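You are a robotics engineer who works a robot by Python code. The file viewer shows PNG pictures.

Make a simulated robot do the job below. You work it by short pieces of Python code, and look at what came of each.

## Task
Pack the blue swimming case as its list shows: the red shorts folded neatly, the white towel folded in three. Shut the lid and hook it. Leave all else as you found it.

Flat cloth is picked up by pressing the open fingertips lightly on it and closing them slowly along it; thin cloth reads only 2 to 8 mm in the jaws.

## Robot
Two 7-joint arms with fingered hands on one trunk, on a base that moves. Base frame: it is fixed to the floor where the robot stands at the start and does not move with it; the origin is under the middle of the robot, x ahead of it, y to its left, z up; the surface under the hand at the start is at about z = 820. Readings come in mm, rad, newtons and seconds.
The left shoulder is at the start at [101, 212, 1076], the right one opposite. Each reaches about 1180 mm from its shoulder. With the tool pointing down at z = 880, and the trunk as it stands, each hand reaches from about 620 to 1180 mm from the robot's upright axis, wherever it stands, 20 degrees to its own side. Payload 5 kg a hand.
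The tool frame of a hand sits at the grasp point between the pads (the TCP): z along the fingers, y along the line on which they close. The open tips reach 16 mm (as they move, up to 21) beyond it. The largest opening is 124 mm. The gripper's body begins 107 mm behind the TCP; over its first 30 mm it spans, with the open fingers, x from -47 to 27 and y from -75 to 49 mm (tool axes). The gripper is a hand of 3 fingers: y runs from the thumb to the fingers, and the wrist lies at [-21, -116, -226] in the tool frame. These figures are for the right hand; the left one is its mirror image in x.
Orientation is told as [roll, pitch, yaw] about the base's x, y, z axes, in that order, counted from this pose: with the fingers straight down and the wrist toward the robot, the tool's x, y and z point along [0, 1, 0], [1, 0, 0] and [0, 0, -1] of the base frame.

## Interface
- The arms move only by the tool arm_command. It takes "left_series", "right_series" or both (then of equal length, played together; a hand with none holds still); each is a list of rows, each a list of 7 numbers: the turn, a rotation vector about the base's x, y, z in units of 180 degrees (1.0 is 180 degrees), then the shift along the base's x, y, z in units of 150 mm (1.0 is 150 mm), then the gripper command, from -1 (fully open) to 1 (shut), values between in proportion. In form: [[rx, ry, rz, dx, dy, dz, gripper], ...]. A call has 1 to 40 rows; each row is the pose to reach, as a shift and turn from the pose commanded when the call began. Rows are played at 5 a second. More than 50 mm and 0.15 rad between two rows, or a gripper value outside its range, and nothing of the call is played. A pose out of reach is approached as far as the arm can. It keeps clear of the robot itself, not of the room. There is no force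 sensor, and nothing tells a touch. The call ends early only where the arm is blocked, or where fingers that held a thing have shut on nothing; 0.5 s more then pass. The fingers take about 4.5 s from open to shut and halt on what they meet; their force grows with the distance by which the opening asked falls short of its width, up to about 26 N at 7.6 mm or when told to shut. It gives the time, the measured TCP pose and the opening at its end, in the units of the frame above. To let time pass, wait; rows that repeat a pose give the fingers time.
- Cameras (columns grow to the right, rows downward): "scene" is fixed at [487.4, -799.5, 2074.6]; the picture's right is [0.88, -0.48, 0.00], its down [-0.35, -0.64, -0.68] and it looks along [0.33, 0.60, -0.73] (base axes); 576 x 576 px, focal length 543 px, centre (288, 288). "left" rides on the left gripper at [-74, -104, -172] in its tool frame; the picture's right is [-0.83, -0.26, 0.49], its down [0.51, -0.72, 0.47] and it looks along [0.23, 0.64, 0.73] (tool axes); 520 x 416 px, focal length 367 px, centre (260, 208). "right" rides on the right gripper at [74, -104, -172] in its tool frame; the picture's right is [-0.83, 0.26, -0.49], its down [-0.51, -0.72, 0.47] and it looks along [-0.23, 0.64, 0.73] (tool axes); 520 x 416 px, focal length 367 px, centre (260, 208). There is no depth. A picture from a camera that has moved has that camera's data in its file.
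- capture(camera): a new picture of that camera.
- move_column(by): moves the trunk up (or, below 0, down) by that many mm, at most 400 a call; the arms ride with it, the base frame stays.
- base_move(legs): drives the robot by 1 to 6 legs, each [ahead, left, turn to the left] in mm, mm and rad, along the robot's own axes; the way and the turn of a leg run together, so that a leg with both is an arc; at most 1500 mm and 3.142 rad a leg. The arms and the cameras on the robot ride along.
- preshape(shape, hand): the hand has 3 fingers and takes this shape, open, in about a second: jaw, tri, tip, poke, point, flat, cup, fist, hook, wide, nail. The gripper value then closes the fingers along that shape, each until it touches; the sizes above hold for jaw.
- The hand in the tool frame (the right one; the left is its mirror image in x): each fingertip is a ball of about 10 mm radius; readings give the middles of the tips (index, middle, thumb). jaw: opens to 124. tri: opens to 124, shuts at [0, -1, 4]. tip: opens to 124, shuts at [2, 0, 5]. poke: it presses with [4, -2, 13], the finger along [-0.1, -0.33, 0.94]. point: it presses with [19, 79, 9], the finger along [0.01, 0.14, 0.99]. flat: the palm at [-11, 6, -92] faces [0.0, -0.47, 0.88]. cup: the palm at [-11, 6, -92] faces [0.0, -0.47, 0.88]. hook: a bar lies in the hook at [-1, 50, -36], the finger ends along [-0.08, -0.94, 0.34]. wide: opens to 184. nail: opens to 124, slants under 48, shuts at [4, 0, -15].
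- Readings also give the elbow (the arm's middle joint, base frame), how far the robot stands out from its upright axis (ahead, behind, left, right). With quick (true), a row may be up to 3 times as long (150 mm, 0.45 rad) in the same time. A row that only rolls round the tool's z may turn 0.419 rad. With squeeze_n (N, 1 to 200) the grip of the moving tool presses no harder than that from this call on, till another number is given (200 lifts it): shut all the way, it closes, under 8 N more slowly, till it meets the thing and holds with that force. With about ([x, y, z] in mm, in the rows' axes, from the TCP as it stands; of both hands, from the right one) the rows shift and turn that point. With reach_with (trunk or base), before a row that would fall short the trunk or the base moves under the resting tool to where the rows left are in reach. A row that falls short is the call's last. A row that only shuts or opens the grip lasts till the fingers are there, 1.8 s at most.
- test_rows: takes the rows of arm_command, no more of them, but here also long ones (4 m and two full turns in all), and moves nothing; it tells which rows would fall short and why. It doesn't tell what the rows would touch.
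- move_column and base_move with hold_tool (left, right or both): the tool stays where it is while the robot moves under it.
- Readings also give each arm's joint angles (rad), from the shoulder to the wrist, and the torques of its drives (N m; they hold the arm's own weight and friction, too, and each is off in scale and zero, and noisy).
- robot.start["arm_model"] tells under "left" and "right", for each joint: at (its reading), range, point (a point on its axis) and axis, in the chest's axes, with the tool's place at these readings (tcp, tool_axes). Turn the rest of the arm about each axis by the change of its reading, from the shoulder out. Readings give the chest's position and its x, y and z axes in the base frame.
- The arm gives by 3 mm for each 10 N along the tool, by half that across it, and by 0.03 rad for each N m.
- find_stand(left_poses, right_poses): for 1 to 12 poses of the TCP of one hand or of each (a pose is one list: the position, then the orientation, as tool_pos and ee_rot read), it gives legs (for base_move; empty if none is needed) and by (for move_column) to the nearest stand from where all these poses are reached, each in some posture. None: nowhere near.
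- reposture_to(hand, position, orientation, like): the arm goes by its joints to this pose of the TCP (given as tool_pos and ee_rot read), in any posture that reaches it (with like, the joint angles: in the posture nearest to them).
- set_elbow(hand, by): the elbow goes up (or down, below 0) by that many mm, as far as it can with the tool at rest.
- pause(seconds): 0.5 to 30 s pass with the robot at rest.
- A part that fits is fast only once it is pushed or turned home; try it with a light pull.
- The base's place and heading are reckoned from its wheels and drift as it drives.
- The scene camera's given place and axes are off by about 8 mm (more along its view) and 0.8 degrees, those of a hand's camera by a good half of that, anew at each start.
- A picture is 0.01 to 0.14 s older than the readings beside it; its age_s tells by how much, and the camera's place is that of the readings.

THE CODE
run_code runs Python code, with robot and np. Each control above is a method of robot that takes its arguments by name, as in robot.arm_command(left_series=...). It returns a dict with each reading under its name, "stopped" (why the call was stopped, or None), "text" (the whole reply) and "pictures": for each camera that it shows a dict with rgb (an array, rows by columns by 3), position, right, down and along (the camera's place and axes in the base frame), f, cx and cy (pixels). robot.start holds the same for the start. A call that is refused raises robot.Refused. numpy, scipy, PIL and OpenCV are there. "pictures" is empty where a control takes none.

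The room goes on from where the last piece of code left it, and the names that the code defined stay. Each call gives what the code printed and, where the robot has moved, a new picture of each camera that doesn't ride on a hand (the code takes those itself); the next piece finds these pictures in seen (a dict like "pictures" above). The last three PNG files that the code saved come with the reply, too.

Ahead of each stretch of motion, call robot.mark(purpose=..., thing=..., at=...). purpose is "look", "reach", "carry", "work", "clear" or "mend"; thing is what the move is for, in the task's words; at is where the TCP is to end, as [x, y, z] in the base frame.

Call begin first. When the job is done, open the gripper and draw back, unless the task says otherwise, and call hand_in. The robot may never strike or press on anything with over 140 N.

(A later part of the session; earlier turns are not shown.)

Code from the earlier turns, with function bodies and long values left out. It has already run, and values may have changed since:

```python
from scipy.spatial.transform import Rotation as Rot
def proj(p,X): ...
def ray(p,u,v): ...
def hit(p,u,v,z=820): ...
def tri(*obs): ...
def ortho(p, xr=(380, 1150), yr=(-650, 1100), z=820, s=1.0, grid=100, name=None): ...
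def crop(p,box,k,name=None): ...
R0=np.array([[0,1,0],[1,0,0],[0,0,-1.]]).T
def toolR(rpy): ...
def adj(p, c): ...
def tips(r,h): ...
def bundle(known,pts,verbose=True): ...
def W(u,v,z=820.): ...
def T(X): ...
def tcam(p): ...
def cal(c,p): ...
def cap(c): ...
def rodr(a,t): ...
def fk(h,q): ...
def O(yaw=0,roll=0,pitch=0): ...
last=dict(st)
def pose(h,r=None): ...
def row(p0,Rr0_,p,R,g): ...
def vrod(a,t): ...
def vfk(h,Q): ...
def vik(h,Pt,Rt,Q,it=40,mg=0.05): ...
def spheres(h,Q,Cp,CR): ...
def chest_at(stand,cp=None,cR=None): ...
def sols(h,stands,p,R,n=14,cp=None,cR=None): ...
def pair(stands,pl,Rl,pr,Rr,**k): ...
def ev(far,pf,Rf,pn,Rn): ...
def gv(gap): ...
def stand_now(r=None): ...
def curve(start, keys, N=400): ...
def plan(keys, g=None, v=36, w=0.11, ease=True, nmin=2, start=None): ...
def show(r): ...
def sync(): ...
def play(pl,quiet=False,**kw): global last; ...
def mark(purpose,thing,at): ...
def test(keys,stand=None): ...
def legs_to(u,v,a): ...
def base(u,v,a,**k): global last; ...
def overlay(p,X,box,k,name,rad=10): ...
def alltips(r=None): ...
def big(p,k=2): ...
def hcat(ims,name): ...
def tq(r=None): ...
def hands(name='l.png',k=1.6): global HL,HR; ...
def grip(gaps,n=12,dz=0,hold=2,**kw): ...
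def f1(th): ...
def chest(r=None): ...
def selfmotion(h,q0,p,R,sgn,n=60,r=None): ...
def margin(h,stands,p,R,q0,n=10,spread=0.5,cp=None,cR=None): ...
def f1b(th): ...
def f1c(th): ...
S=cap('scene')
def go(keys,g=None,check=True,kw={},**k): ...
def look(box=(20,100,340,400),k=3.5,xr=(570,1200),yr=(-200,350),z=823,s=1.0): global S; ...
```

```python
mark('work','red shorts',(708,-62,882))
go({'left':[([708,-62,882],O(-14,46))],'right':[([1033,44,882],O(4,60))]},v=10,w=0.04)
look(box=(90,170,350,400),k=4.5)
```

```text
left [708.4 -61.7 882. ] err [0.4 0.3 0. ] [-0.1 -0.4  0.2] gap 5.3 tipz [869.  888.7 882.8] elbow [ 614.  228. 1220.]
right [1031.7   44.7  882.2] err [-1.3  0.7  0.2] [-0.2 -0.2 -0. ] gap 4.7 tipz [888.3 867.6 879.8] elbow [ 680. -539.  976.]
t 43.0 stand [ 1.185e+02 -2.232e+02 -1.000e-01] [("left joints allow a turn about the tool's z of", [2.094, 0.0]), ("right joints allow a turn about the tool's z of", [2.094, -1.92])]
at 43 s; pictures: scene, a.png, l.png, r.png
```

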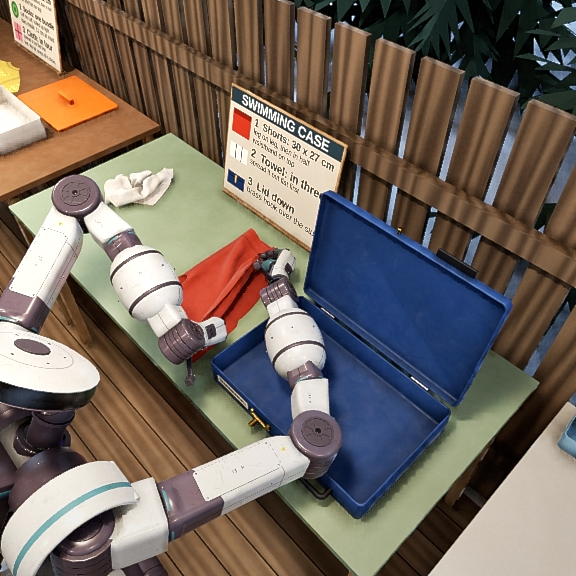

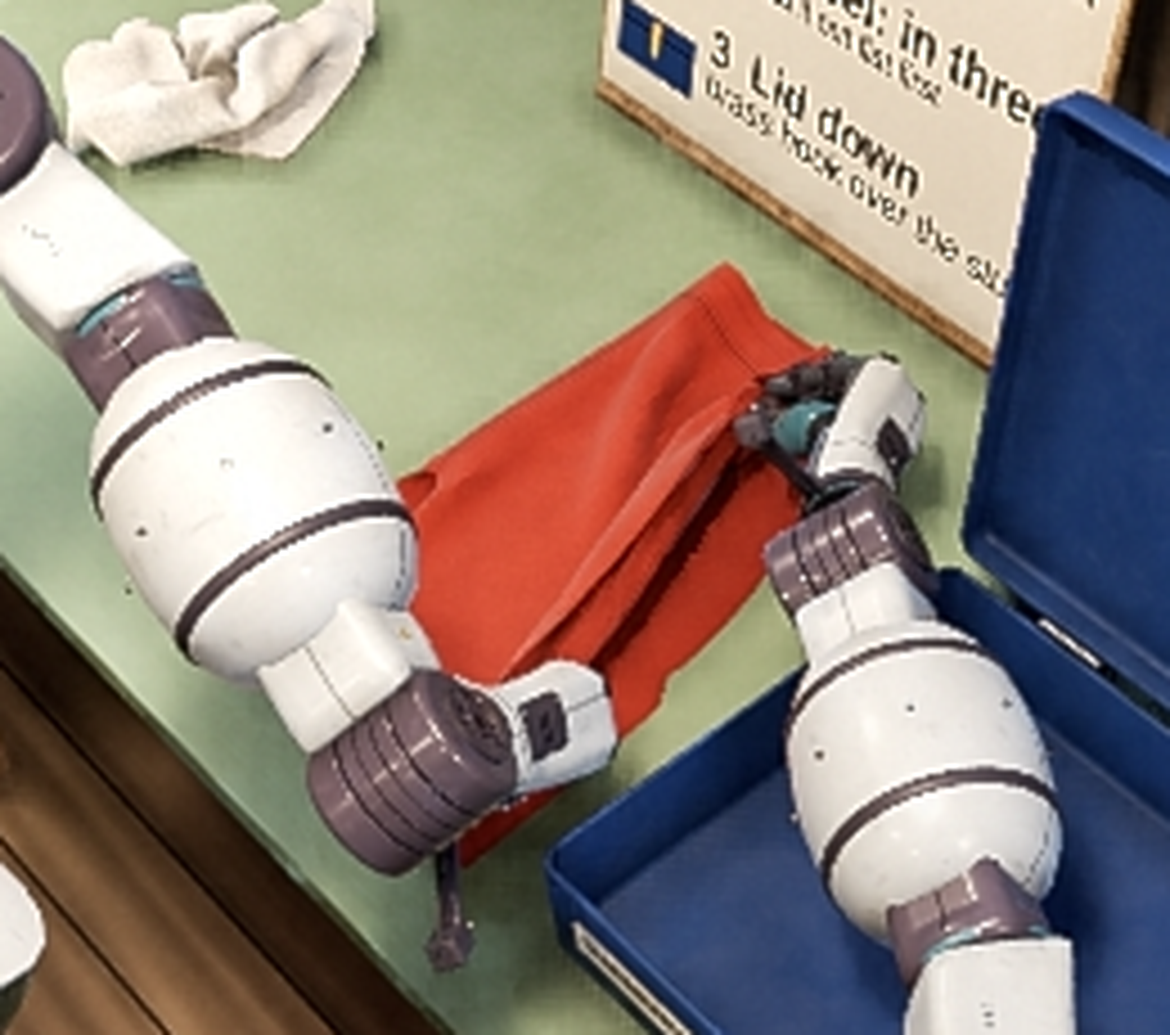

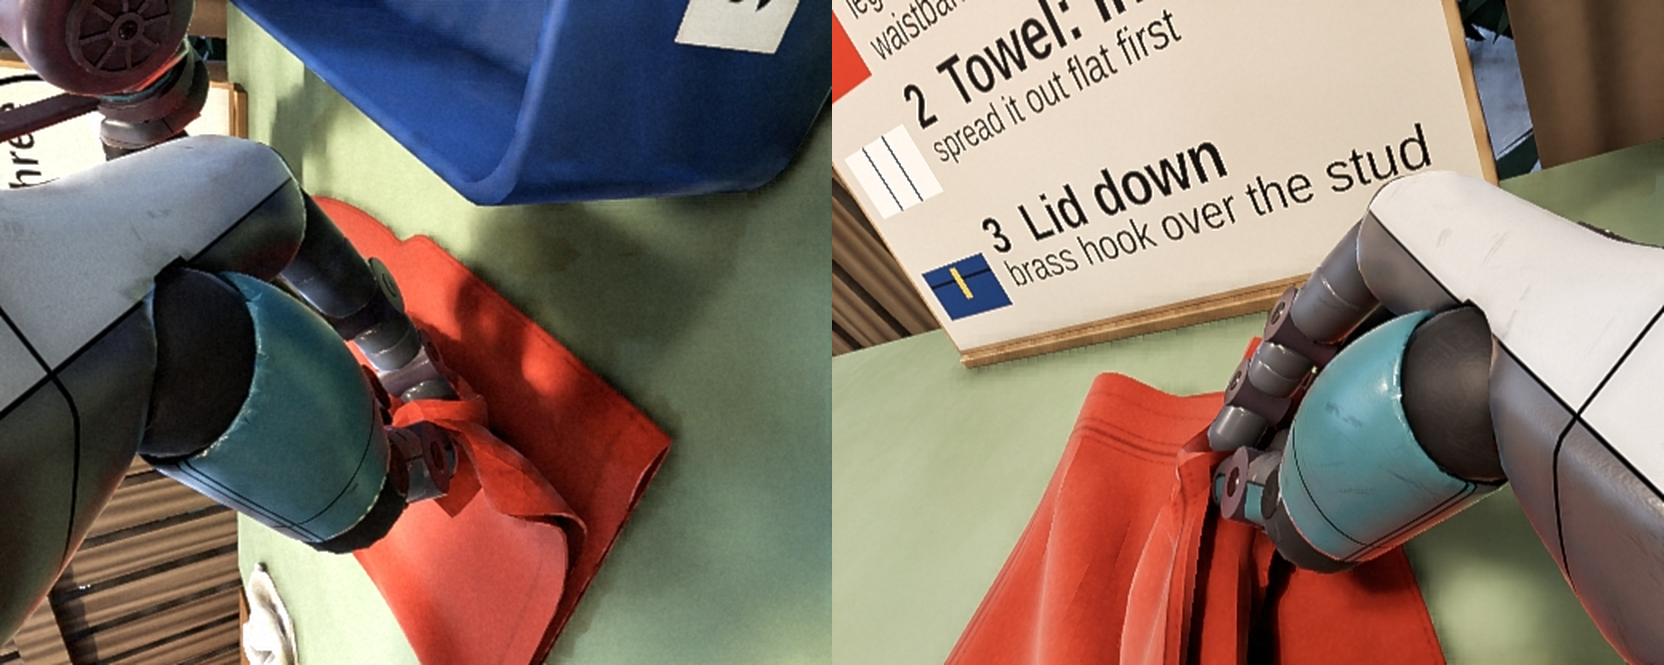

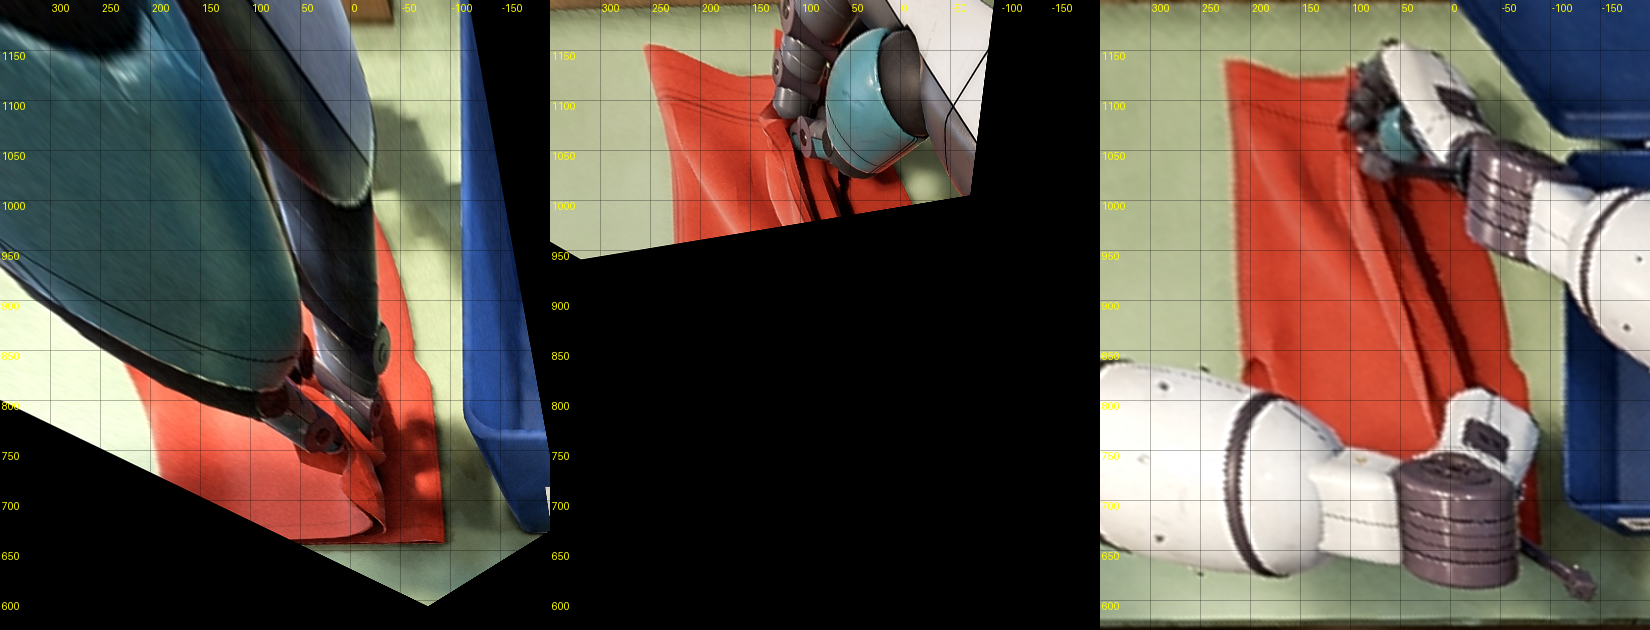

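```python
mark('work','red shorts',(712,-42,884))
go({'left':[([712,-42,884],O(-14,46))],'right':[([1029,64,884],O(4,60))]},v=10,w=0.04,kw=dict(quiet=True))
mark('clear','red shorts',(712,-42,884))
grip({'left':45,'right':45},n=5,hold=3)
look(box=(90,170,350,400),k=4.5)
```

```text
left [712.2 -42.5 884.4] err [ 0.2 -0.5  0.4] [-0.2 -0.2  0.1] gap 44.3 tipz [870.1 887.2 888.5] elbow [ 600.  248. 1221.]
right [1028.6   64.6  884.7] err [-0.4  0.6  0.7] [-0.2 -0.2 -0.2] gap 41.2 tipz [892.  870.  879.3] elbow [ 683. -523.  974.]
t 48.8 stand [ 1.185e+02 -2.232e+02 -1.000e-01] [("left joints allow a turn about the tool's z of", [2.269, -0.175]), ("right joints allow a turn about the tool's z of", [2.094, -1.92])]
at 49 s; pictures: scene, a.png, l.png, r.png
```

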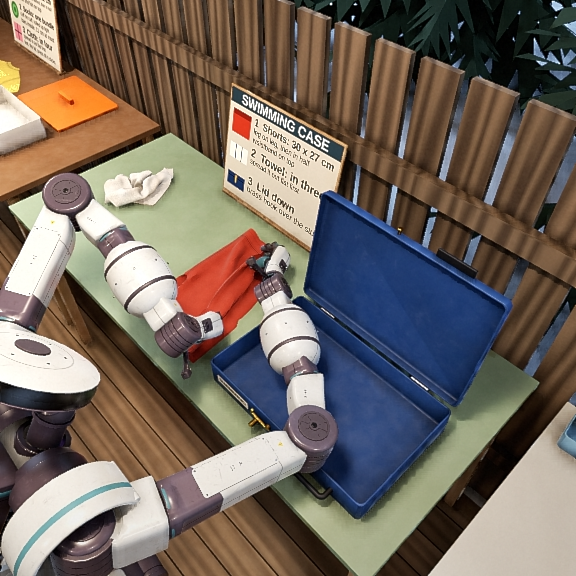

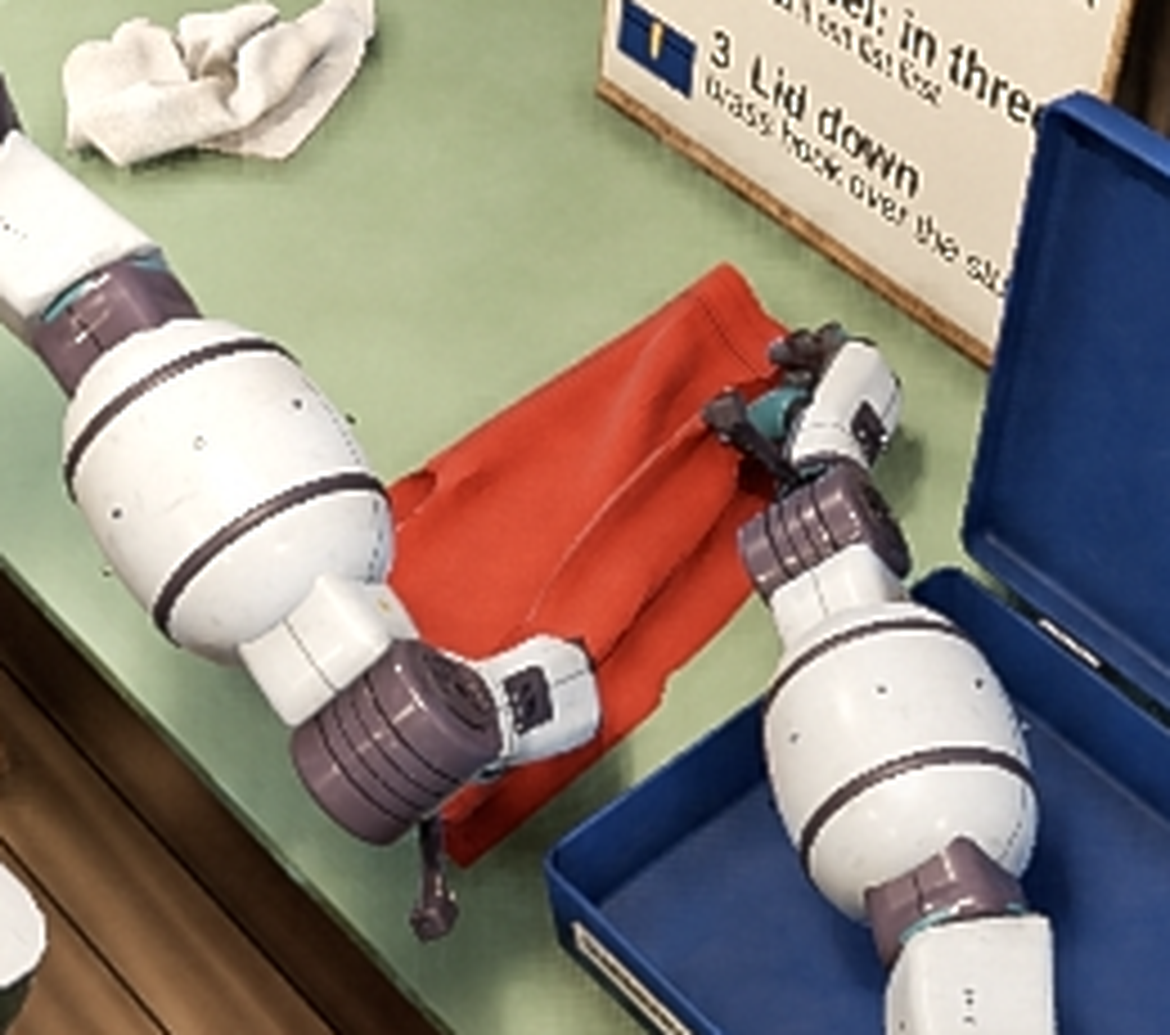

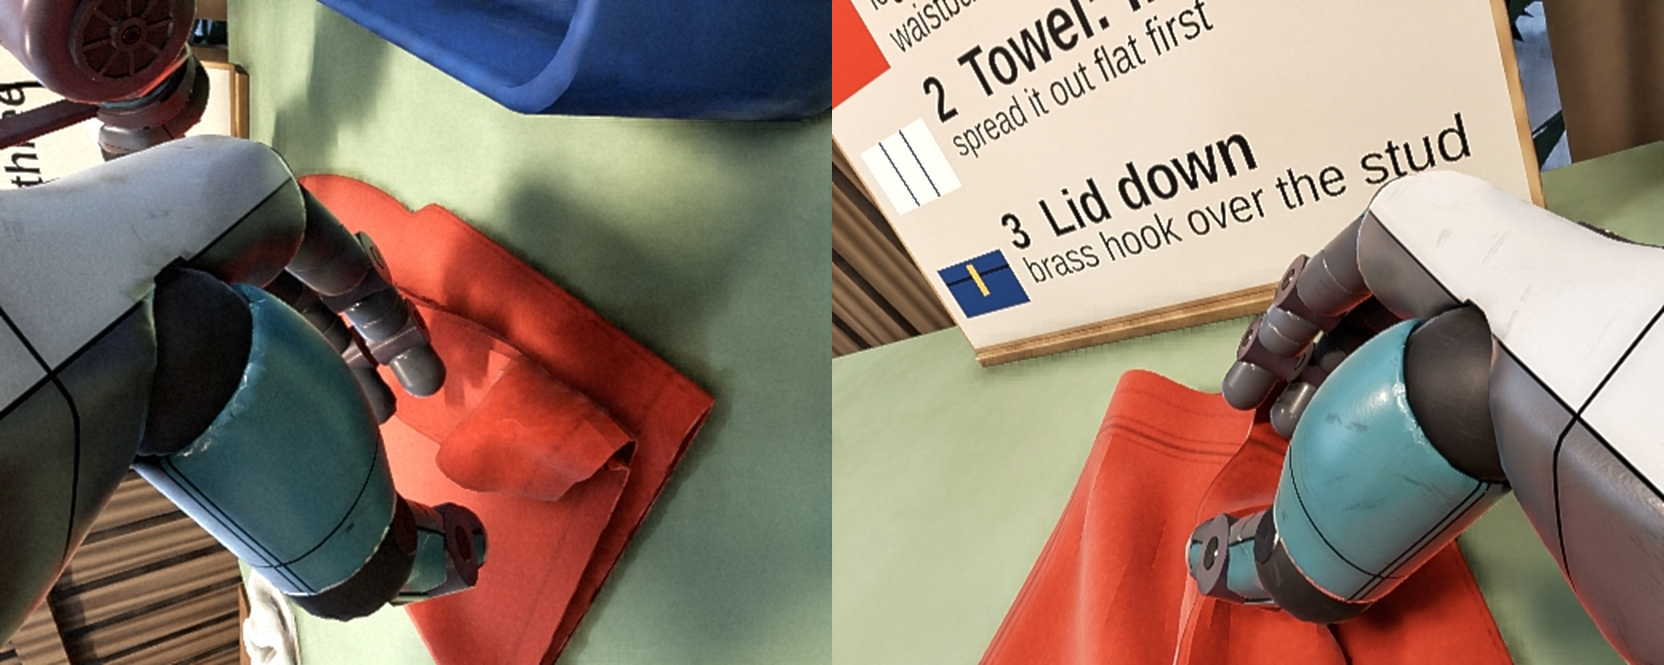

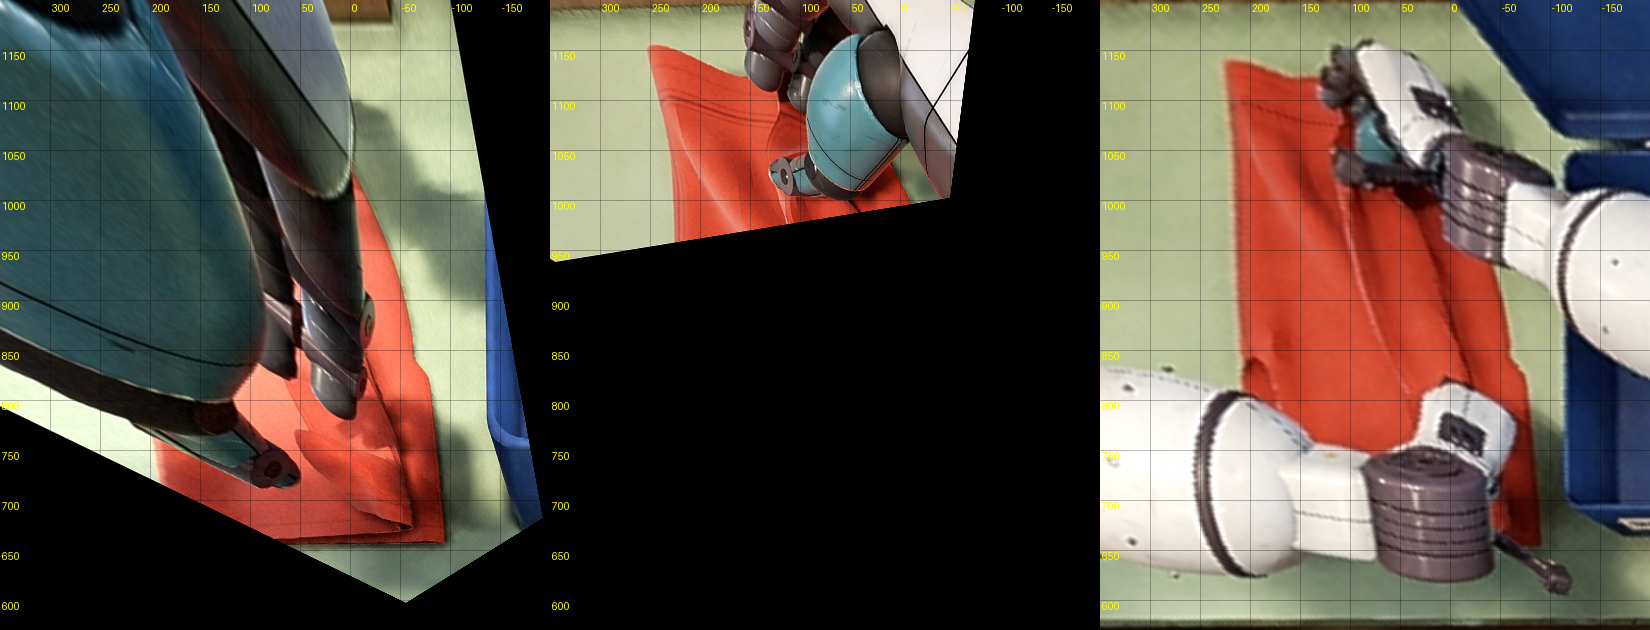

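```python
mark('mend','red shorts',(865,150,905))
go({'left':[([735,0,935],O(-14,30)),([865,150,915],O(-15,-6))],'right':[([1000,45,935],O(8,42)),([855,-48,915],O(14,10))]},g={'left':gv(100),'right':gv(100)},v=22,w=0.08)
look(box=(90,170,350,400),k=4.5)
```

```text
left [865.1 150.6 915. ] err [0.1 0.6 0. ] [0.2 0.1 0.1] gap 98.3 tipz [912.4 909.8 910.4] elbow [ 375.  444. 1120.]
right [854.4 -46.7 915.5] err [-0.6  1.3  0.5] [ 0.1 -0.1  0.1] gap 102.6 tipz [915.1 910.7 908.7] elbow [ 671. -568. 1178.]
t 52.6 stand [ 1.185e+02 -2.232e+02 -1.000e-01] [("left joints allow a turn about the tool's z of", [3.142, -2.618]), ("right joints allow a turn about the tool's z of", [1.92, -3.84])]
at 53 s; pictures: scene, a.png, l.png, r.png
```

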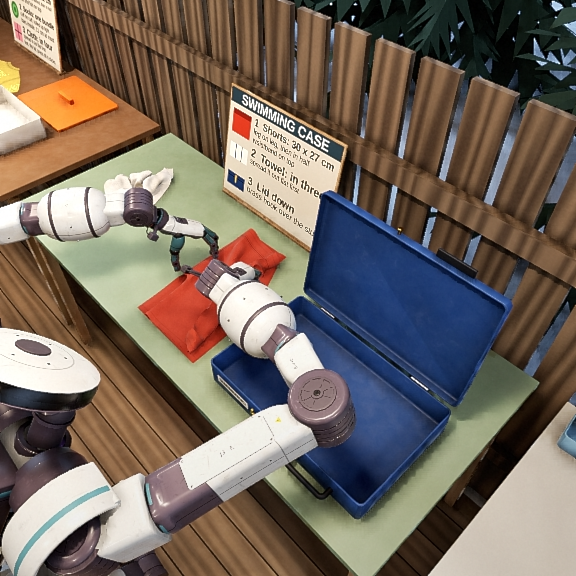

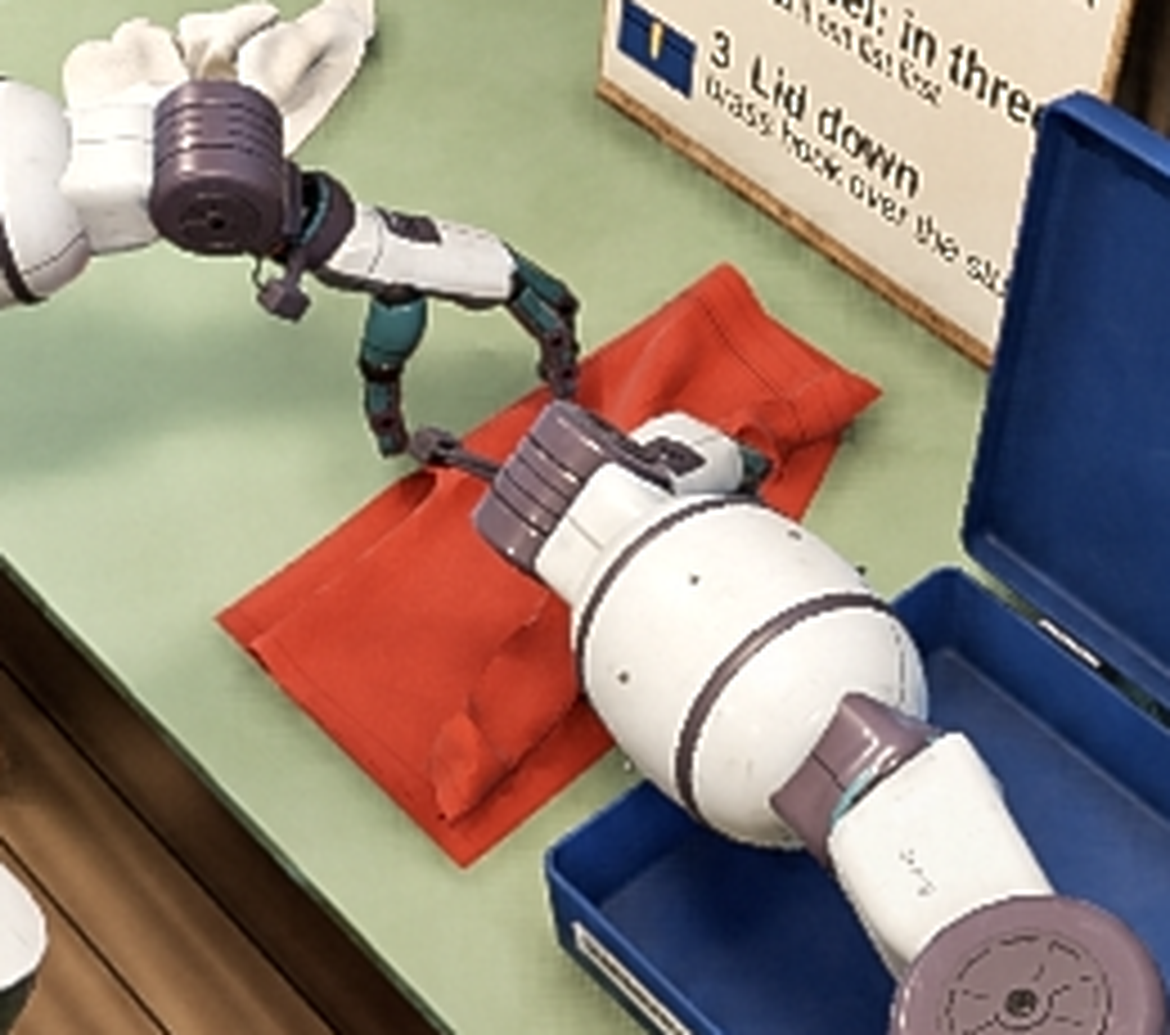

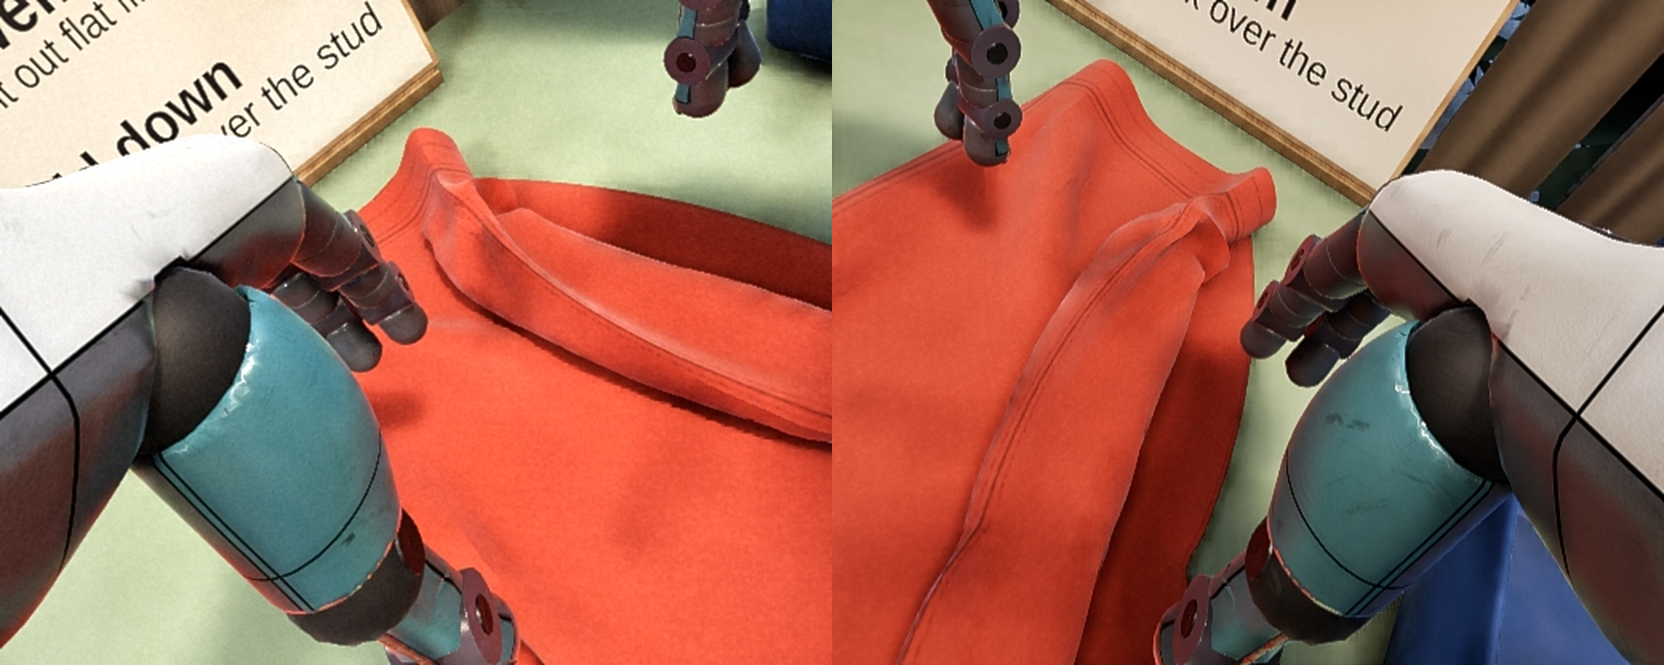

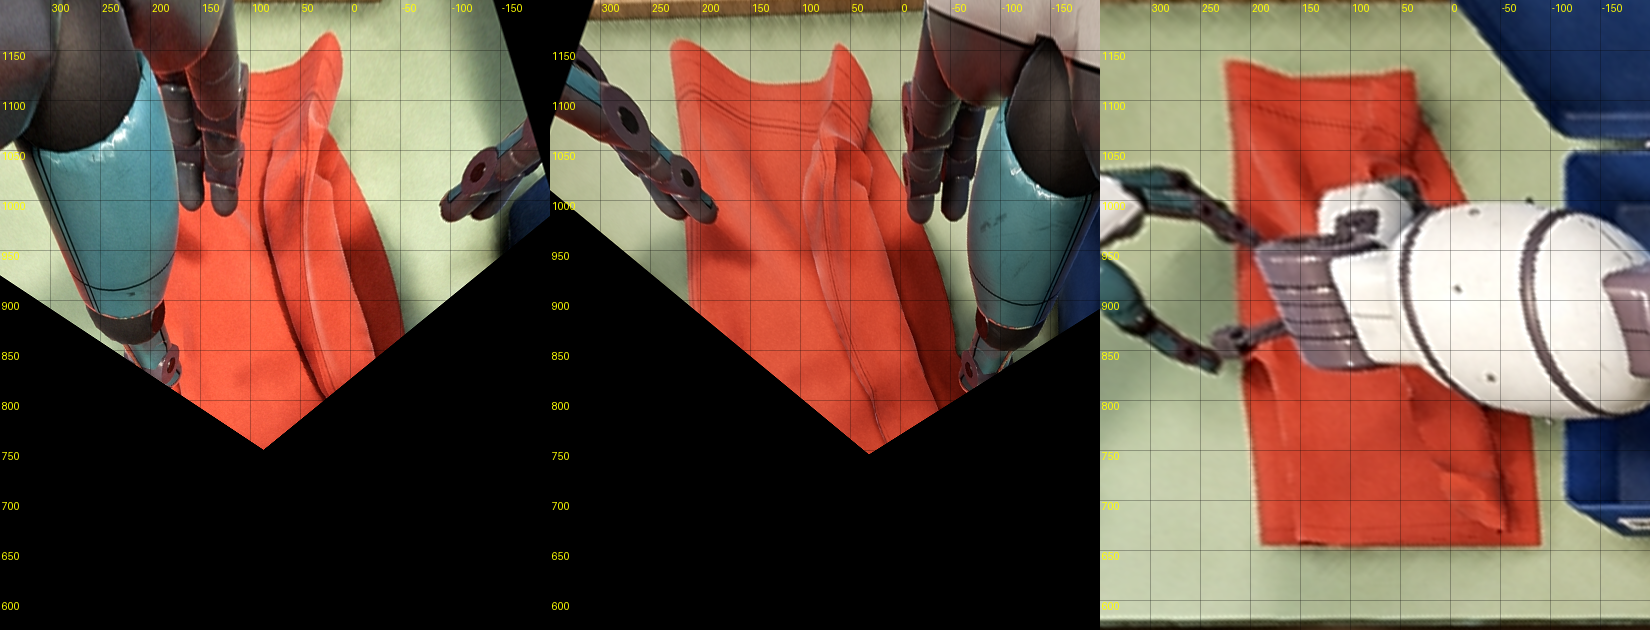

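```python
mark('mend','red shorts',(805,118,839))
go({'left':[([808,120,880],O(-15,-1)),([805,118,850],O(-15,0)),([805,118,838.5],O(-15,0))],'right':[([811,-54,880],O(14,1)),([808,-55,848],O(14,0)),([808,-55,834],O(14,0))]},v=14,w=0.08);tq()
hands()
```

```text
left [804.8 117.7 839.8] err [-0.2 -0.3  1.3] [ 0.2 -0.2  0.2] gap 98.3 tipz [835.  834.4 836.5] elbow [ 359.  450. 1103.]
right [807.6 -53.5 835.5] err [-0.4  1.5  1.5] [ 0.  -0.1  0. ] gap 101.7 tipz [830.8 830.8 831.6] elbow [ 683. -532. 1168.]
t 55.3 stand [ 1.185e+02 -2.232e+02 -1.000e-01] [("left joints allow a turn about the tool's z of", [3.491, -2.269]), ("right joints allow a turn about the tool's z of", [1.745, -4.014])]
   left [24.74, 8.18, 20.21, -1.15, -0.27, 1.27, 0.39] [[-8.4, 59.2, 4.9], [15.2, 60.3, 5.6], [-0.3, -61.8, 3.2]]
   right [60.06, -1.72, 20.38, -2.73, -1.02, 0.08, 0.22] [[9.0, 59.4, 4.8], [-16.2, 58.5, 4.8], [-0.5, -59.5, 3.8]]
at 56 s; pictures: scene, l.png
```

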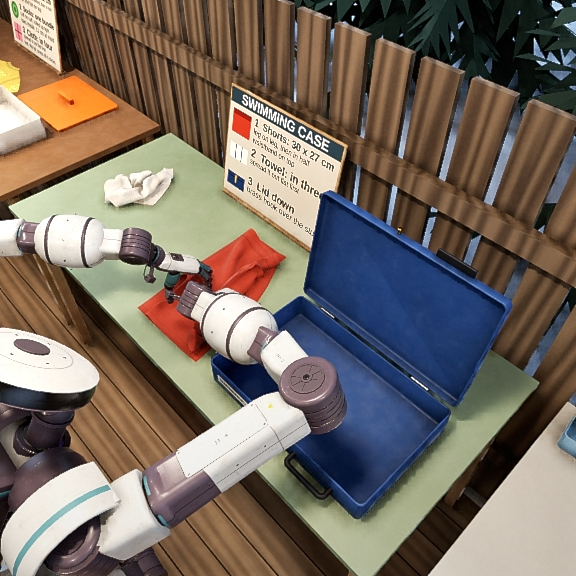

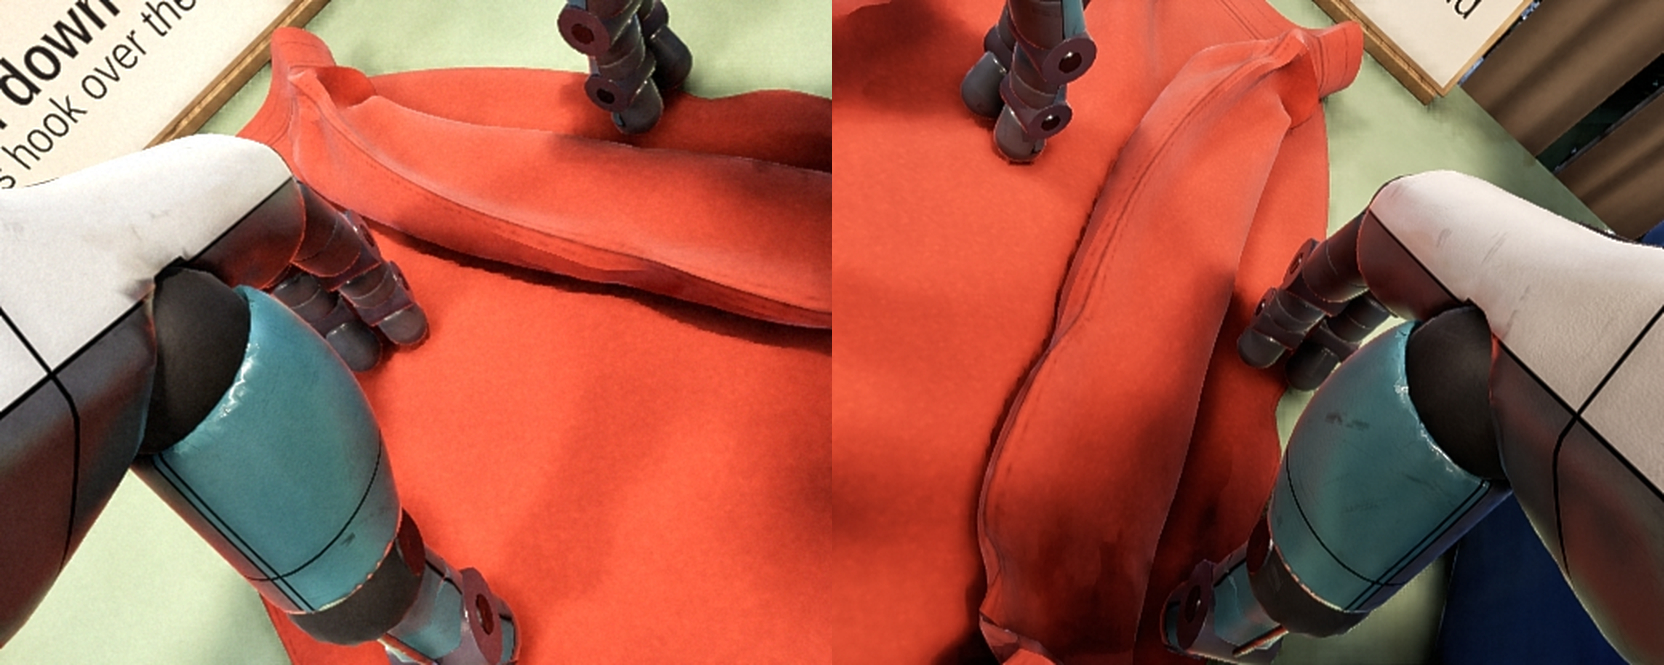

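```python
mark('mend','red shorts',(805,151,838))
go({'left':[([805,118,838.3],O(-15,0,-0.8)),([805,122,838.3],O(-15,0,-0.8)),([805,151,838.3],O(-15,0,-0.8))],'right':[([808,-55,831.5],O(14,0))]*3},v=4,w=0.08);tq()
look(box=(90,170,350,400),k=4.5)
```

```text
left [805.  149.9 839.4] err [ 0.  -1.1  1.1] [0.1 0.1 0.2] gap 90.5 tipz [835.  834.9 835.1] elbow [ 337.  457. 1098.]
right [808.1 -53.5 835.2] err [0.1 1.5 3.7] [ 0.  -0.1  0. ] gap 95.2 tipz [830.7 830.  831.2] elbow [ 683. -532. 1167.]
t 58.1 stand [ 1.185e+02 -2.232e+02 -1.000e-01] [("left joints allow a turn about the tool's z of", [3.491, -2.618]), ("right joints allow a turn about the tool's z of", [1.745, -4.014])]
   left [23.88, 8.11, 19.91, -1.74, -0.57, 1.07, 0.26] [[-8.0, 53.5, 5.0], [14.8, 54.8, 5.2], [-1.6, -56.2, 3.6]]
   right [55.93, -1.36, 18.12, -1.55, -0.37, 0.09, 0.18] [[8.6, 57.6, 4.6], [-15.0, 57.2, 5.3], [-0.2, -57.8, 3.9]]
at 58 s; pictures: scene, a.png, l.png, r.png
```

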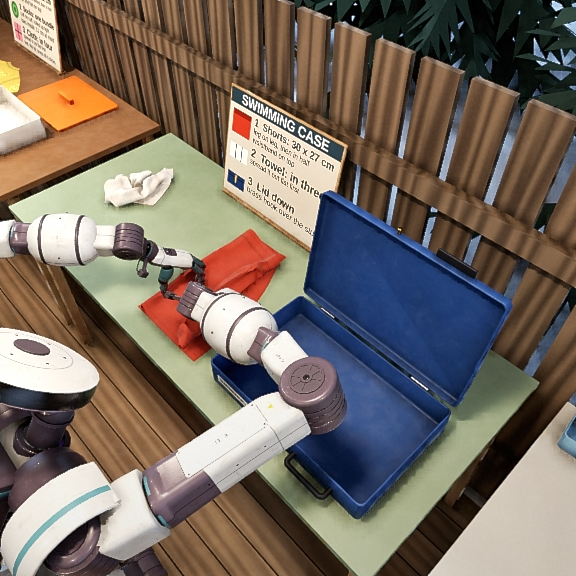

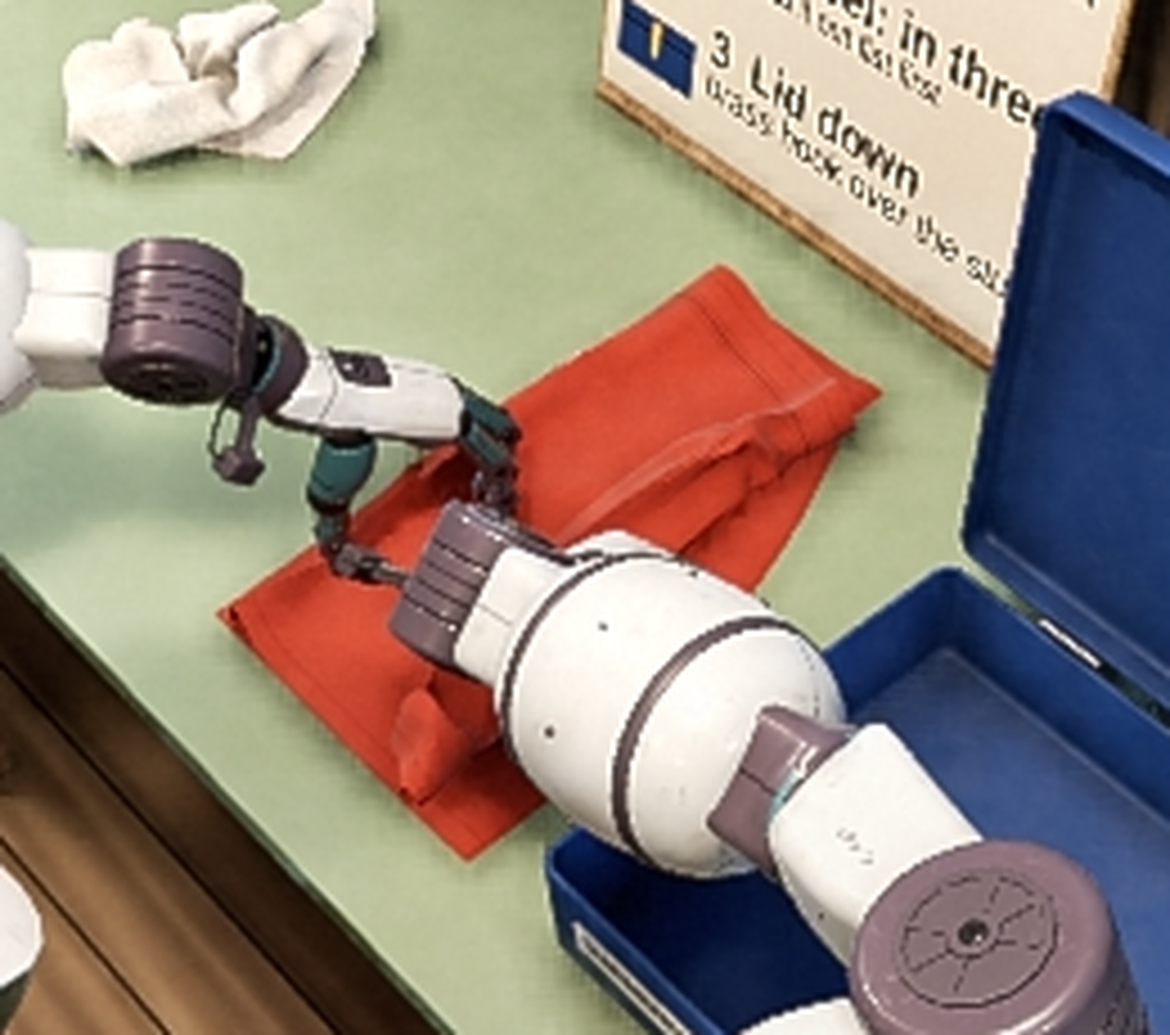

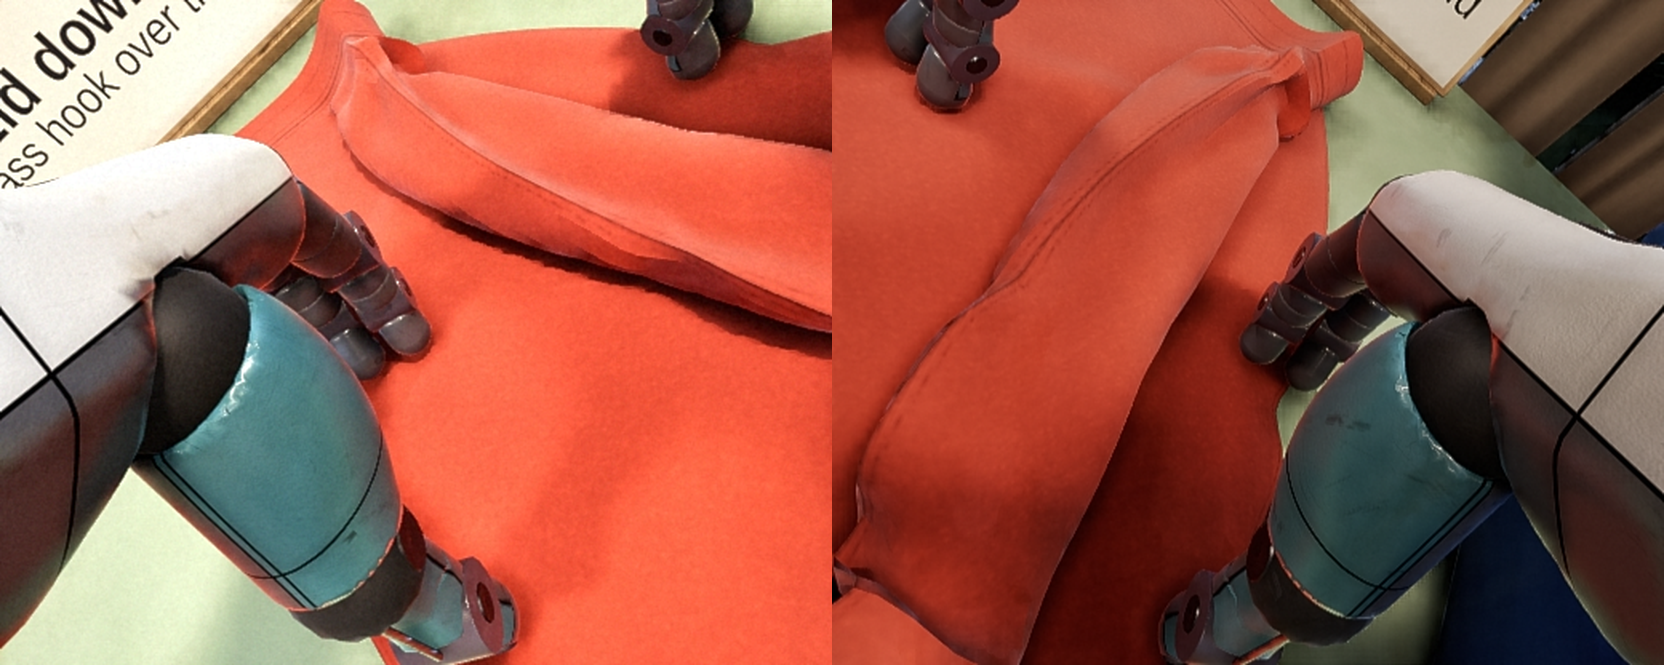

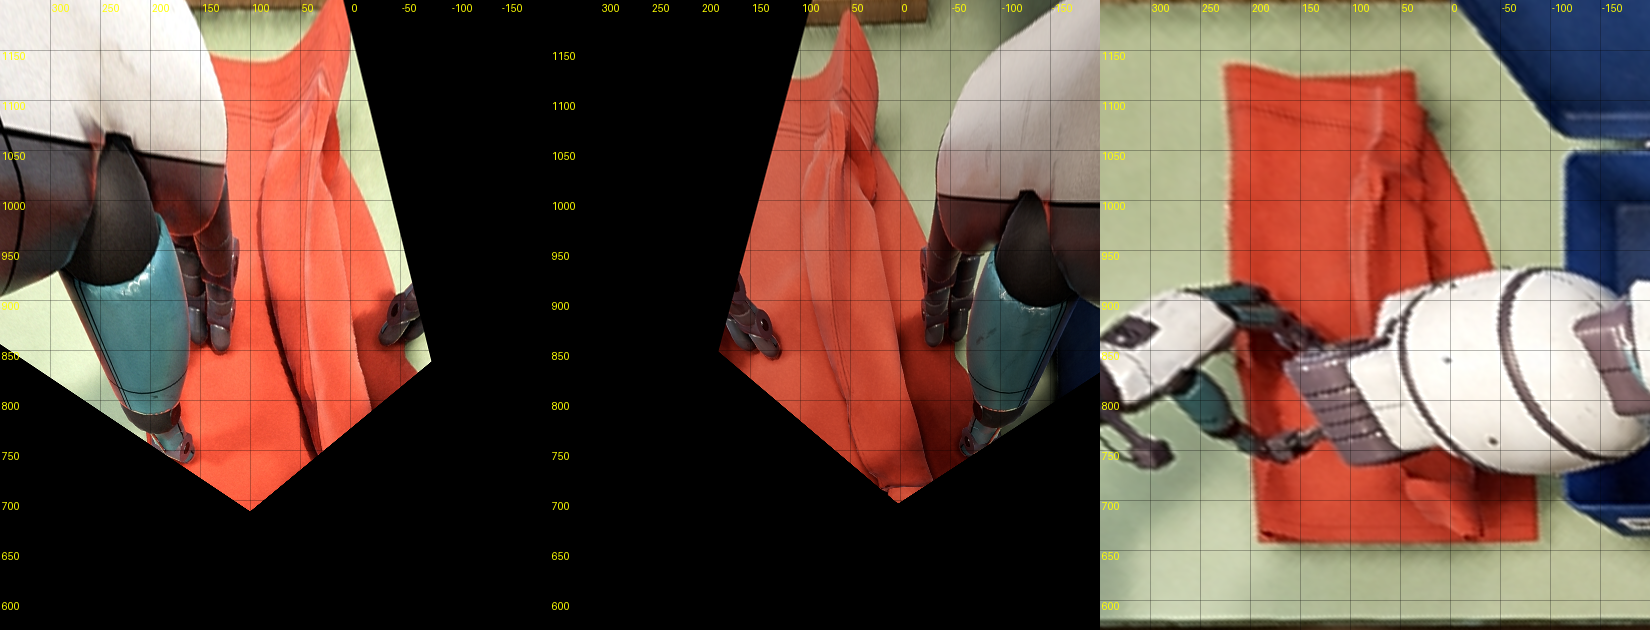

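```python
def touch_pose(h,u,v,zc,yaw,rolly=0):
    # TCP pose with thumb and lowest finger centres both at height zc; rolly>0: wrist to the right
    t=np.array(last[h+'_fingertips']);t[:2,2]=5;t[2,2]=3.8
    def Rm(p): return Rot.from_euler('z',yaw,degrees=True).as_matrix()@Rot.from_euler('y',p,degrees=True).as_matrix()@Rot.from_euler('x',rolly,degrees=True).as_matrix()@R0
    ps=np.linspace(-10,10,401);e=[abs(min((Rm(p)@t[0])[2],(Rm(p)@t[1])[2])-(Rm(p)@t[2])[2]) for p in ps]
    R=Rm(ps[int(np.argmin(e))]);return np.array([u,v,zc-(R@t[2])[2]]),R
mark('mend','red shorts',(808,-95,838))
lp=([805,151,836],O(-15,0,-0.8))
a=touch_pose('right',808,46,834.2,21,24)
go({'left':[lp]*4,'right':[([808,-52,860],O(15,4)),([808,0,875],O(18,16)),(a[0]+[0,0,22],a[1]),a]},v=14,w=0.08)
hands()
```

```text
left [805.  150.3 838.4] err [ 0.  -0.7  2.4] [ 0.3 -0.1  0.2] gap 90.5 tipz [834.1 834.1 833.6] elbow [ 337.  457. 1096.]
right [807.2  46.6 843.6] err [-0.8  0.6  2.3] [-0.2 -0.2 -0.2] gap 101.1 tipz [846.7 836.1 835.9] elbow [ 690. -539. 1092.]
t 61.2 stand [ 1.185e+02 -2.232e+02 -1.000e-01] [("left joints allow a turn about the tool's z of", [3.491, -2.618]), ("right joints allow a turn about the tool's z of", [1.92, -0.698])]
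at 61 s; pictures: scene, l.png
```

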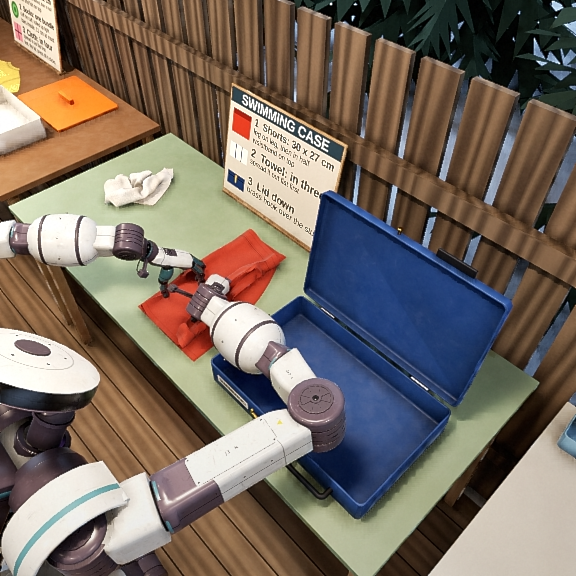

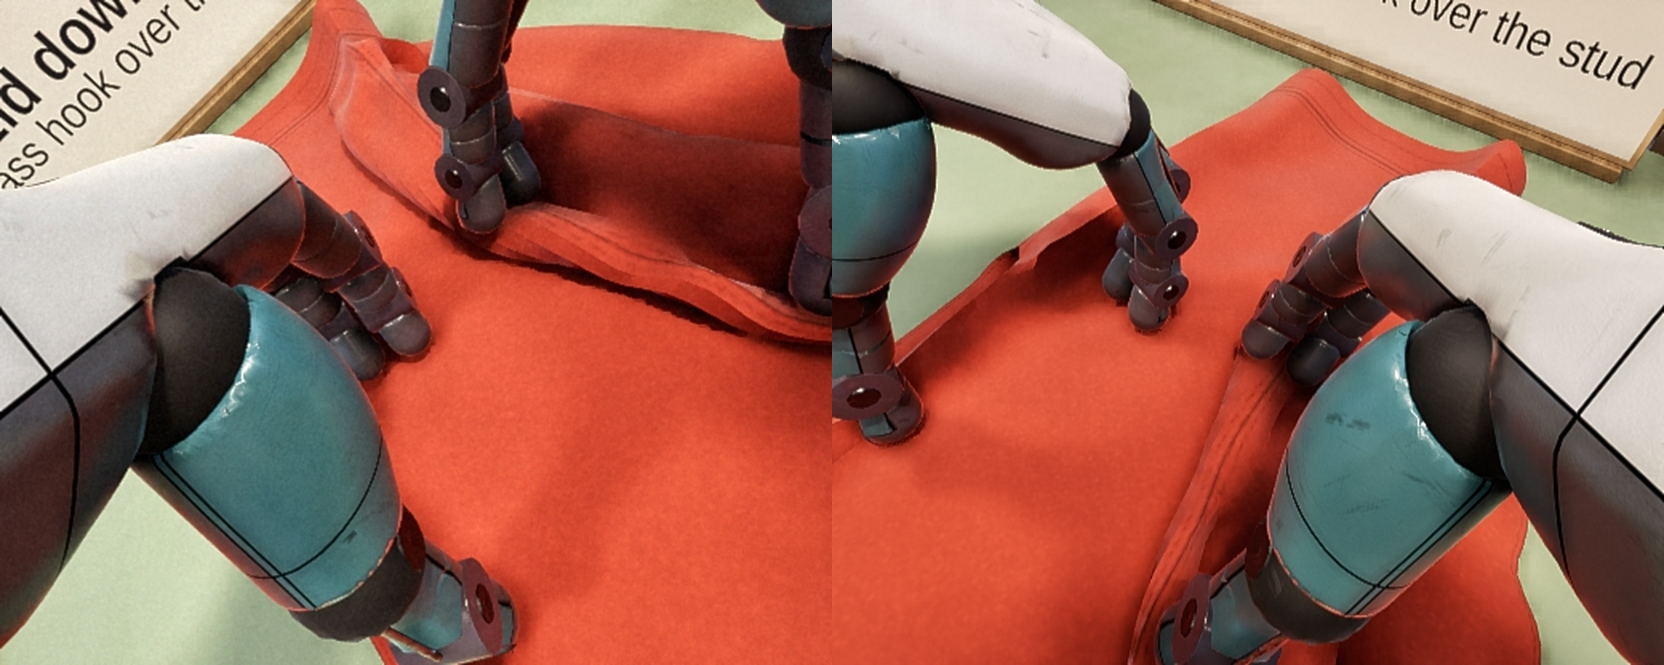

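```python
go({'right':[touch_pose('right',806,10,835,21,20),touch_pose('right',802,-35,835,21,14)]},v=12,w=0.08)
look(box=(90,170,350,400),k=4.5)
```

```text
left [805.1 150.4 838.4] err [ 0.1 -0.6  2.4] [ 0.2 -0.1  0.2] gap 90.5 tipz [834.1 834.1 833.6] elbow [ 337.  457. 1096.]
right [801.4 -33.9 842.2] err [-0.6  1.1  1. ] [ 0.  -0.2 -0.1] gap 100.4 tipz [842.6 836.3 835.4] elbow [ 675. -583. 1130.]
t 63.3 stand [ 1.185e+02 -2.231e+02 -1.000e-01] [("right joints allow a turn about the tool's z of", [1.92, -0.698])]
at 64 s; pictures: scene, a.png, l.png, r.png
```

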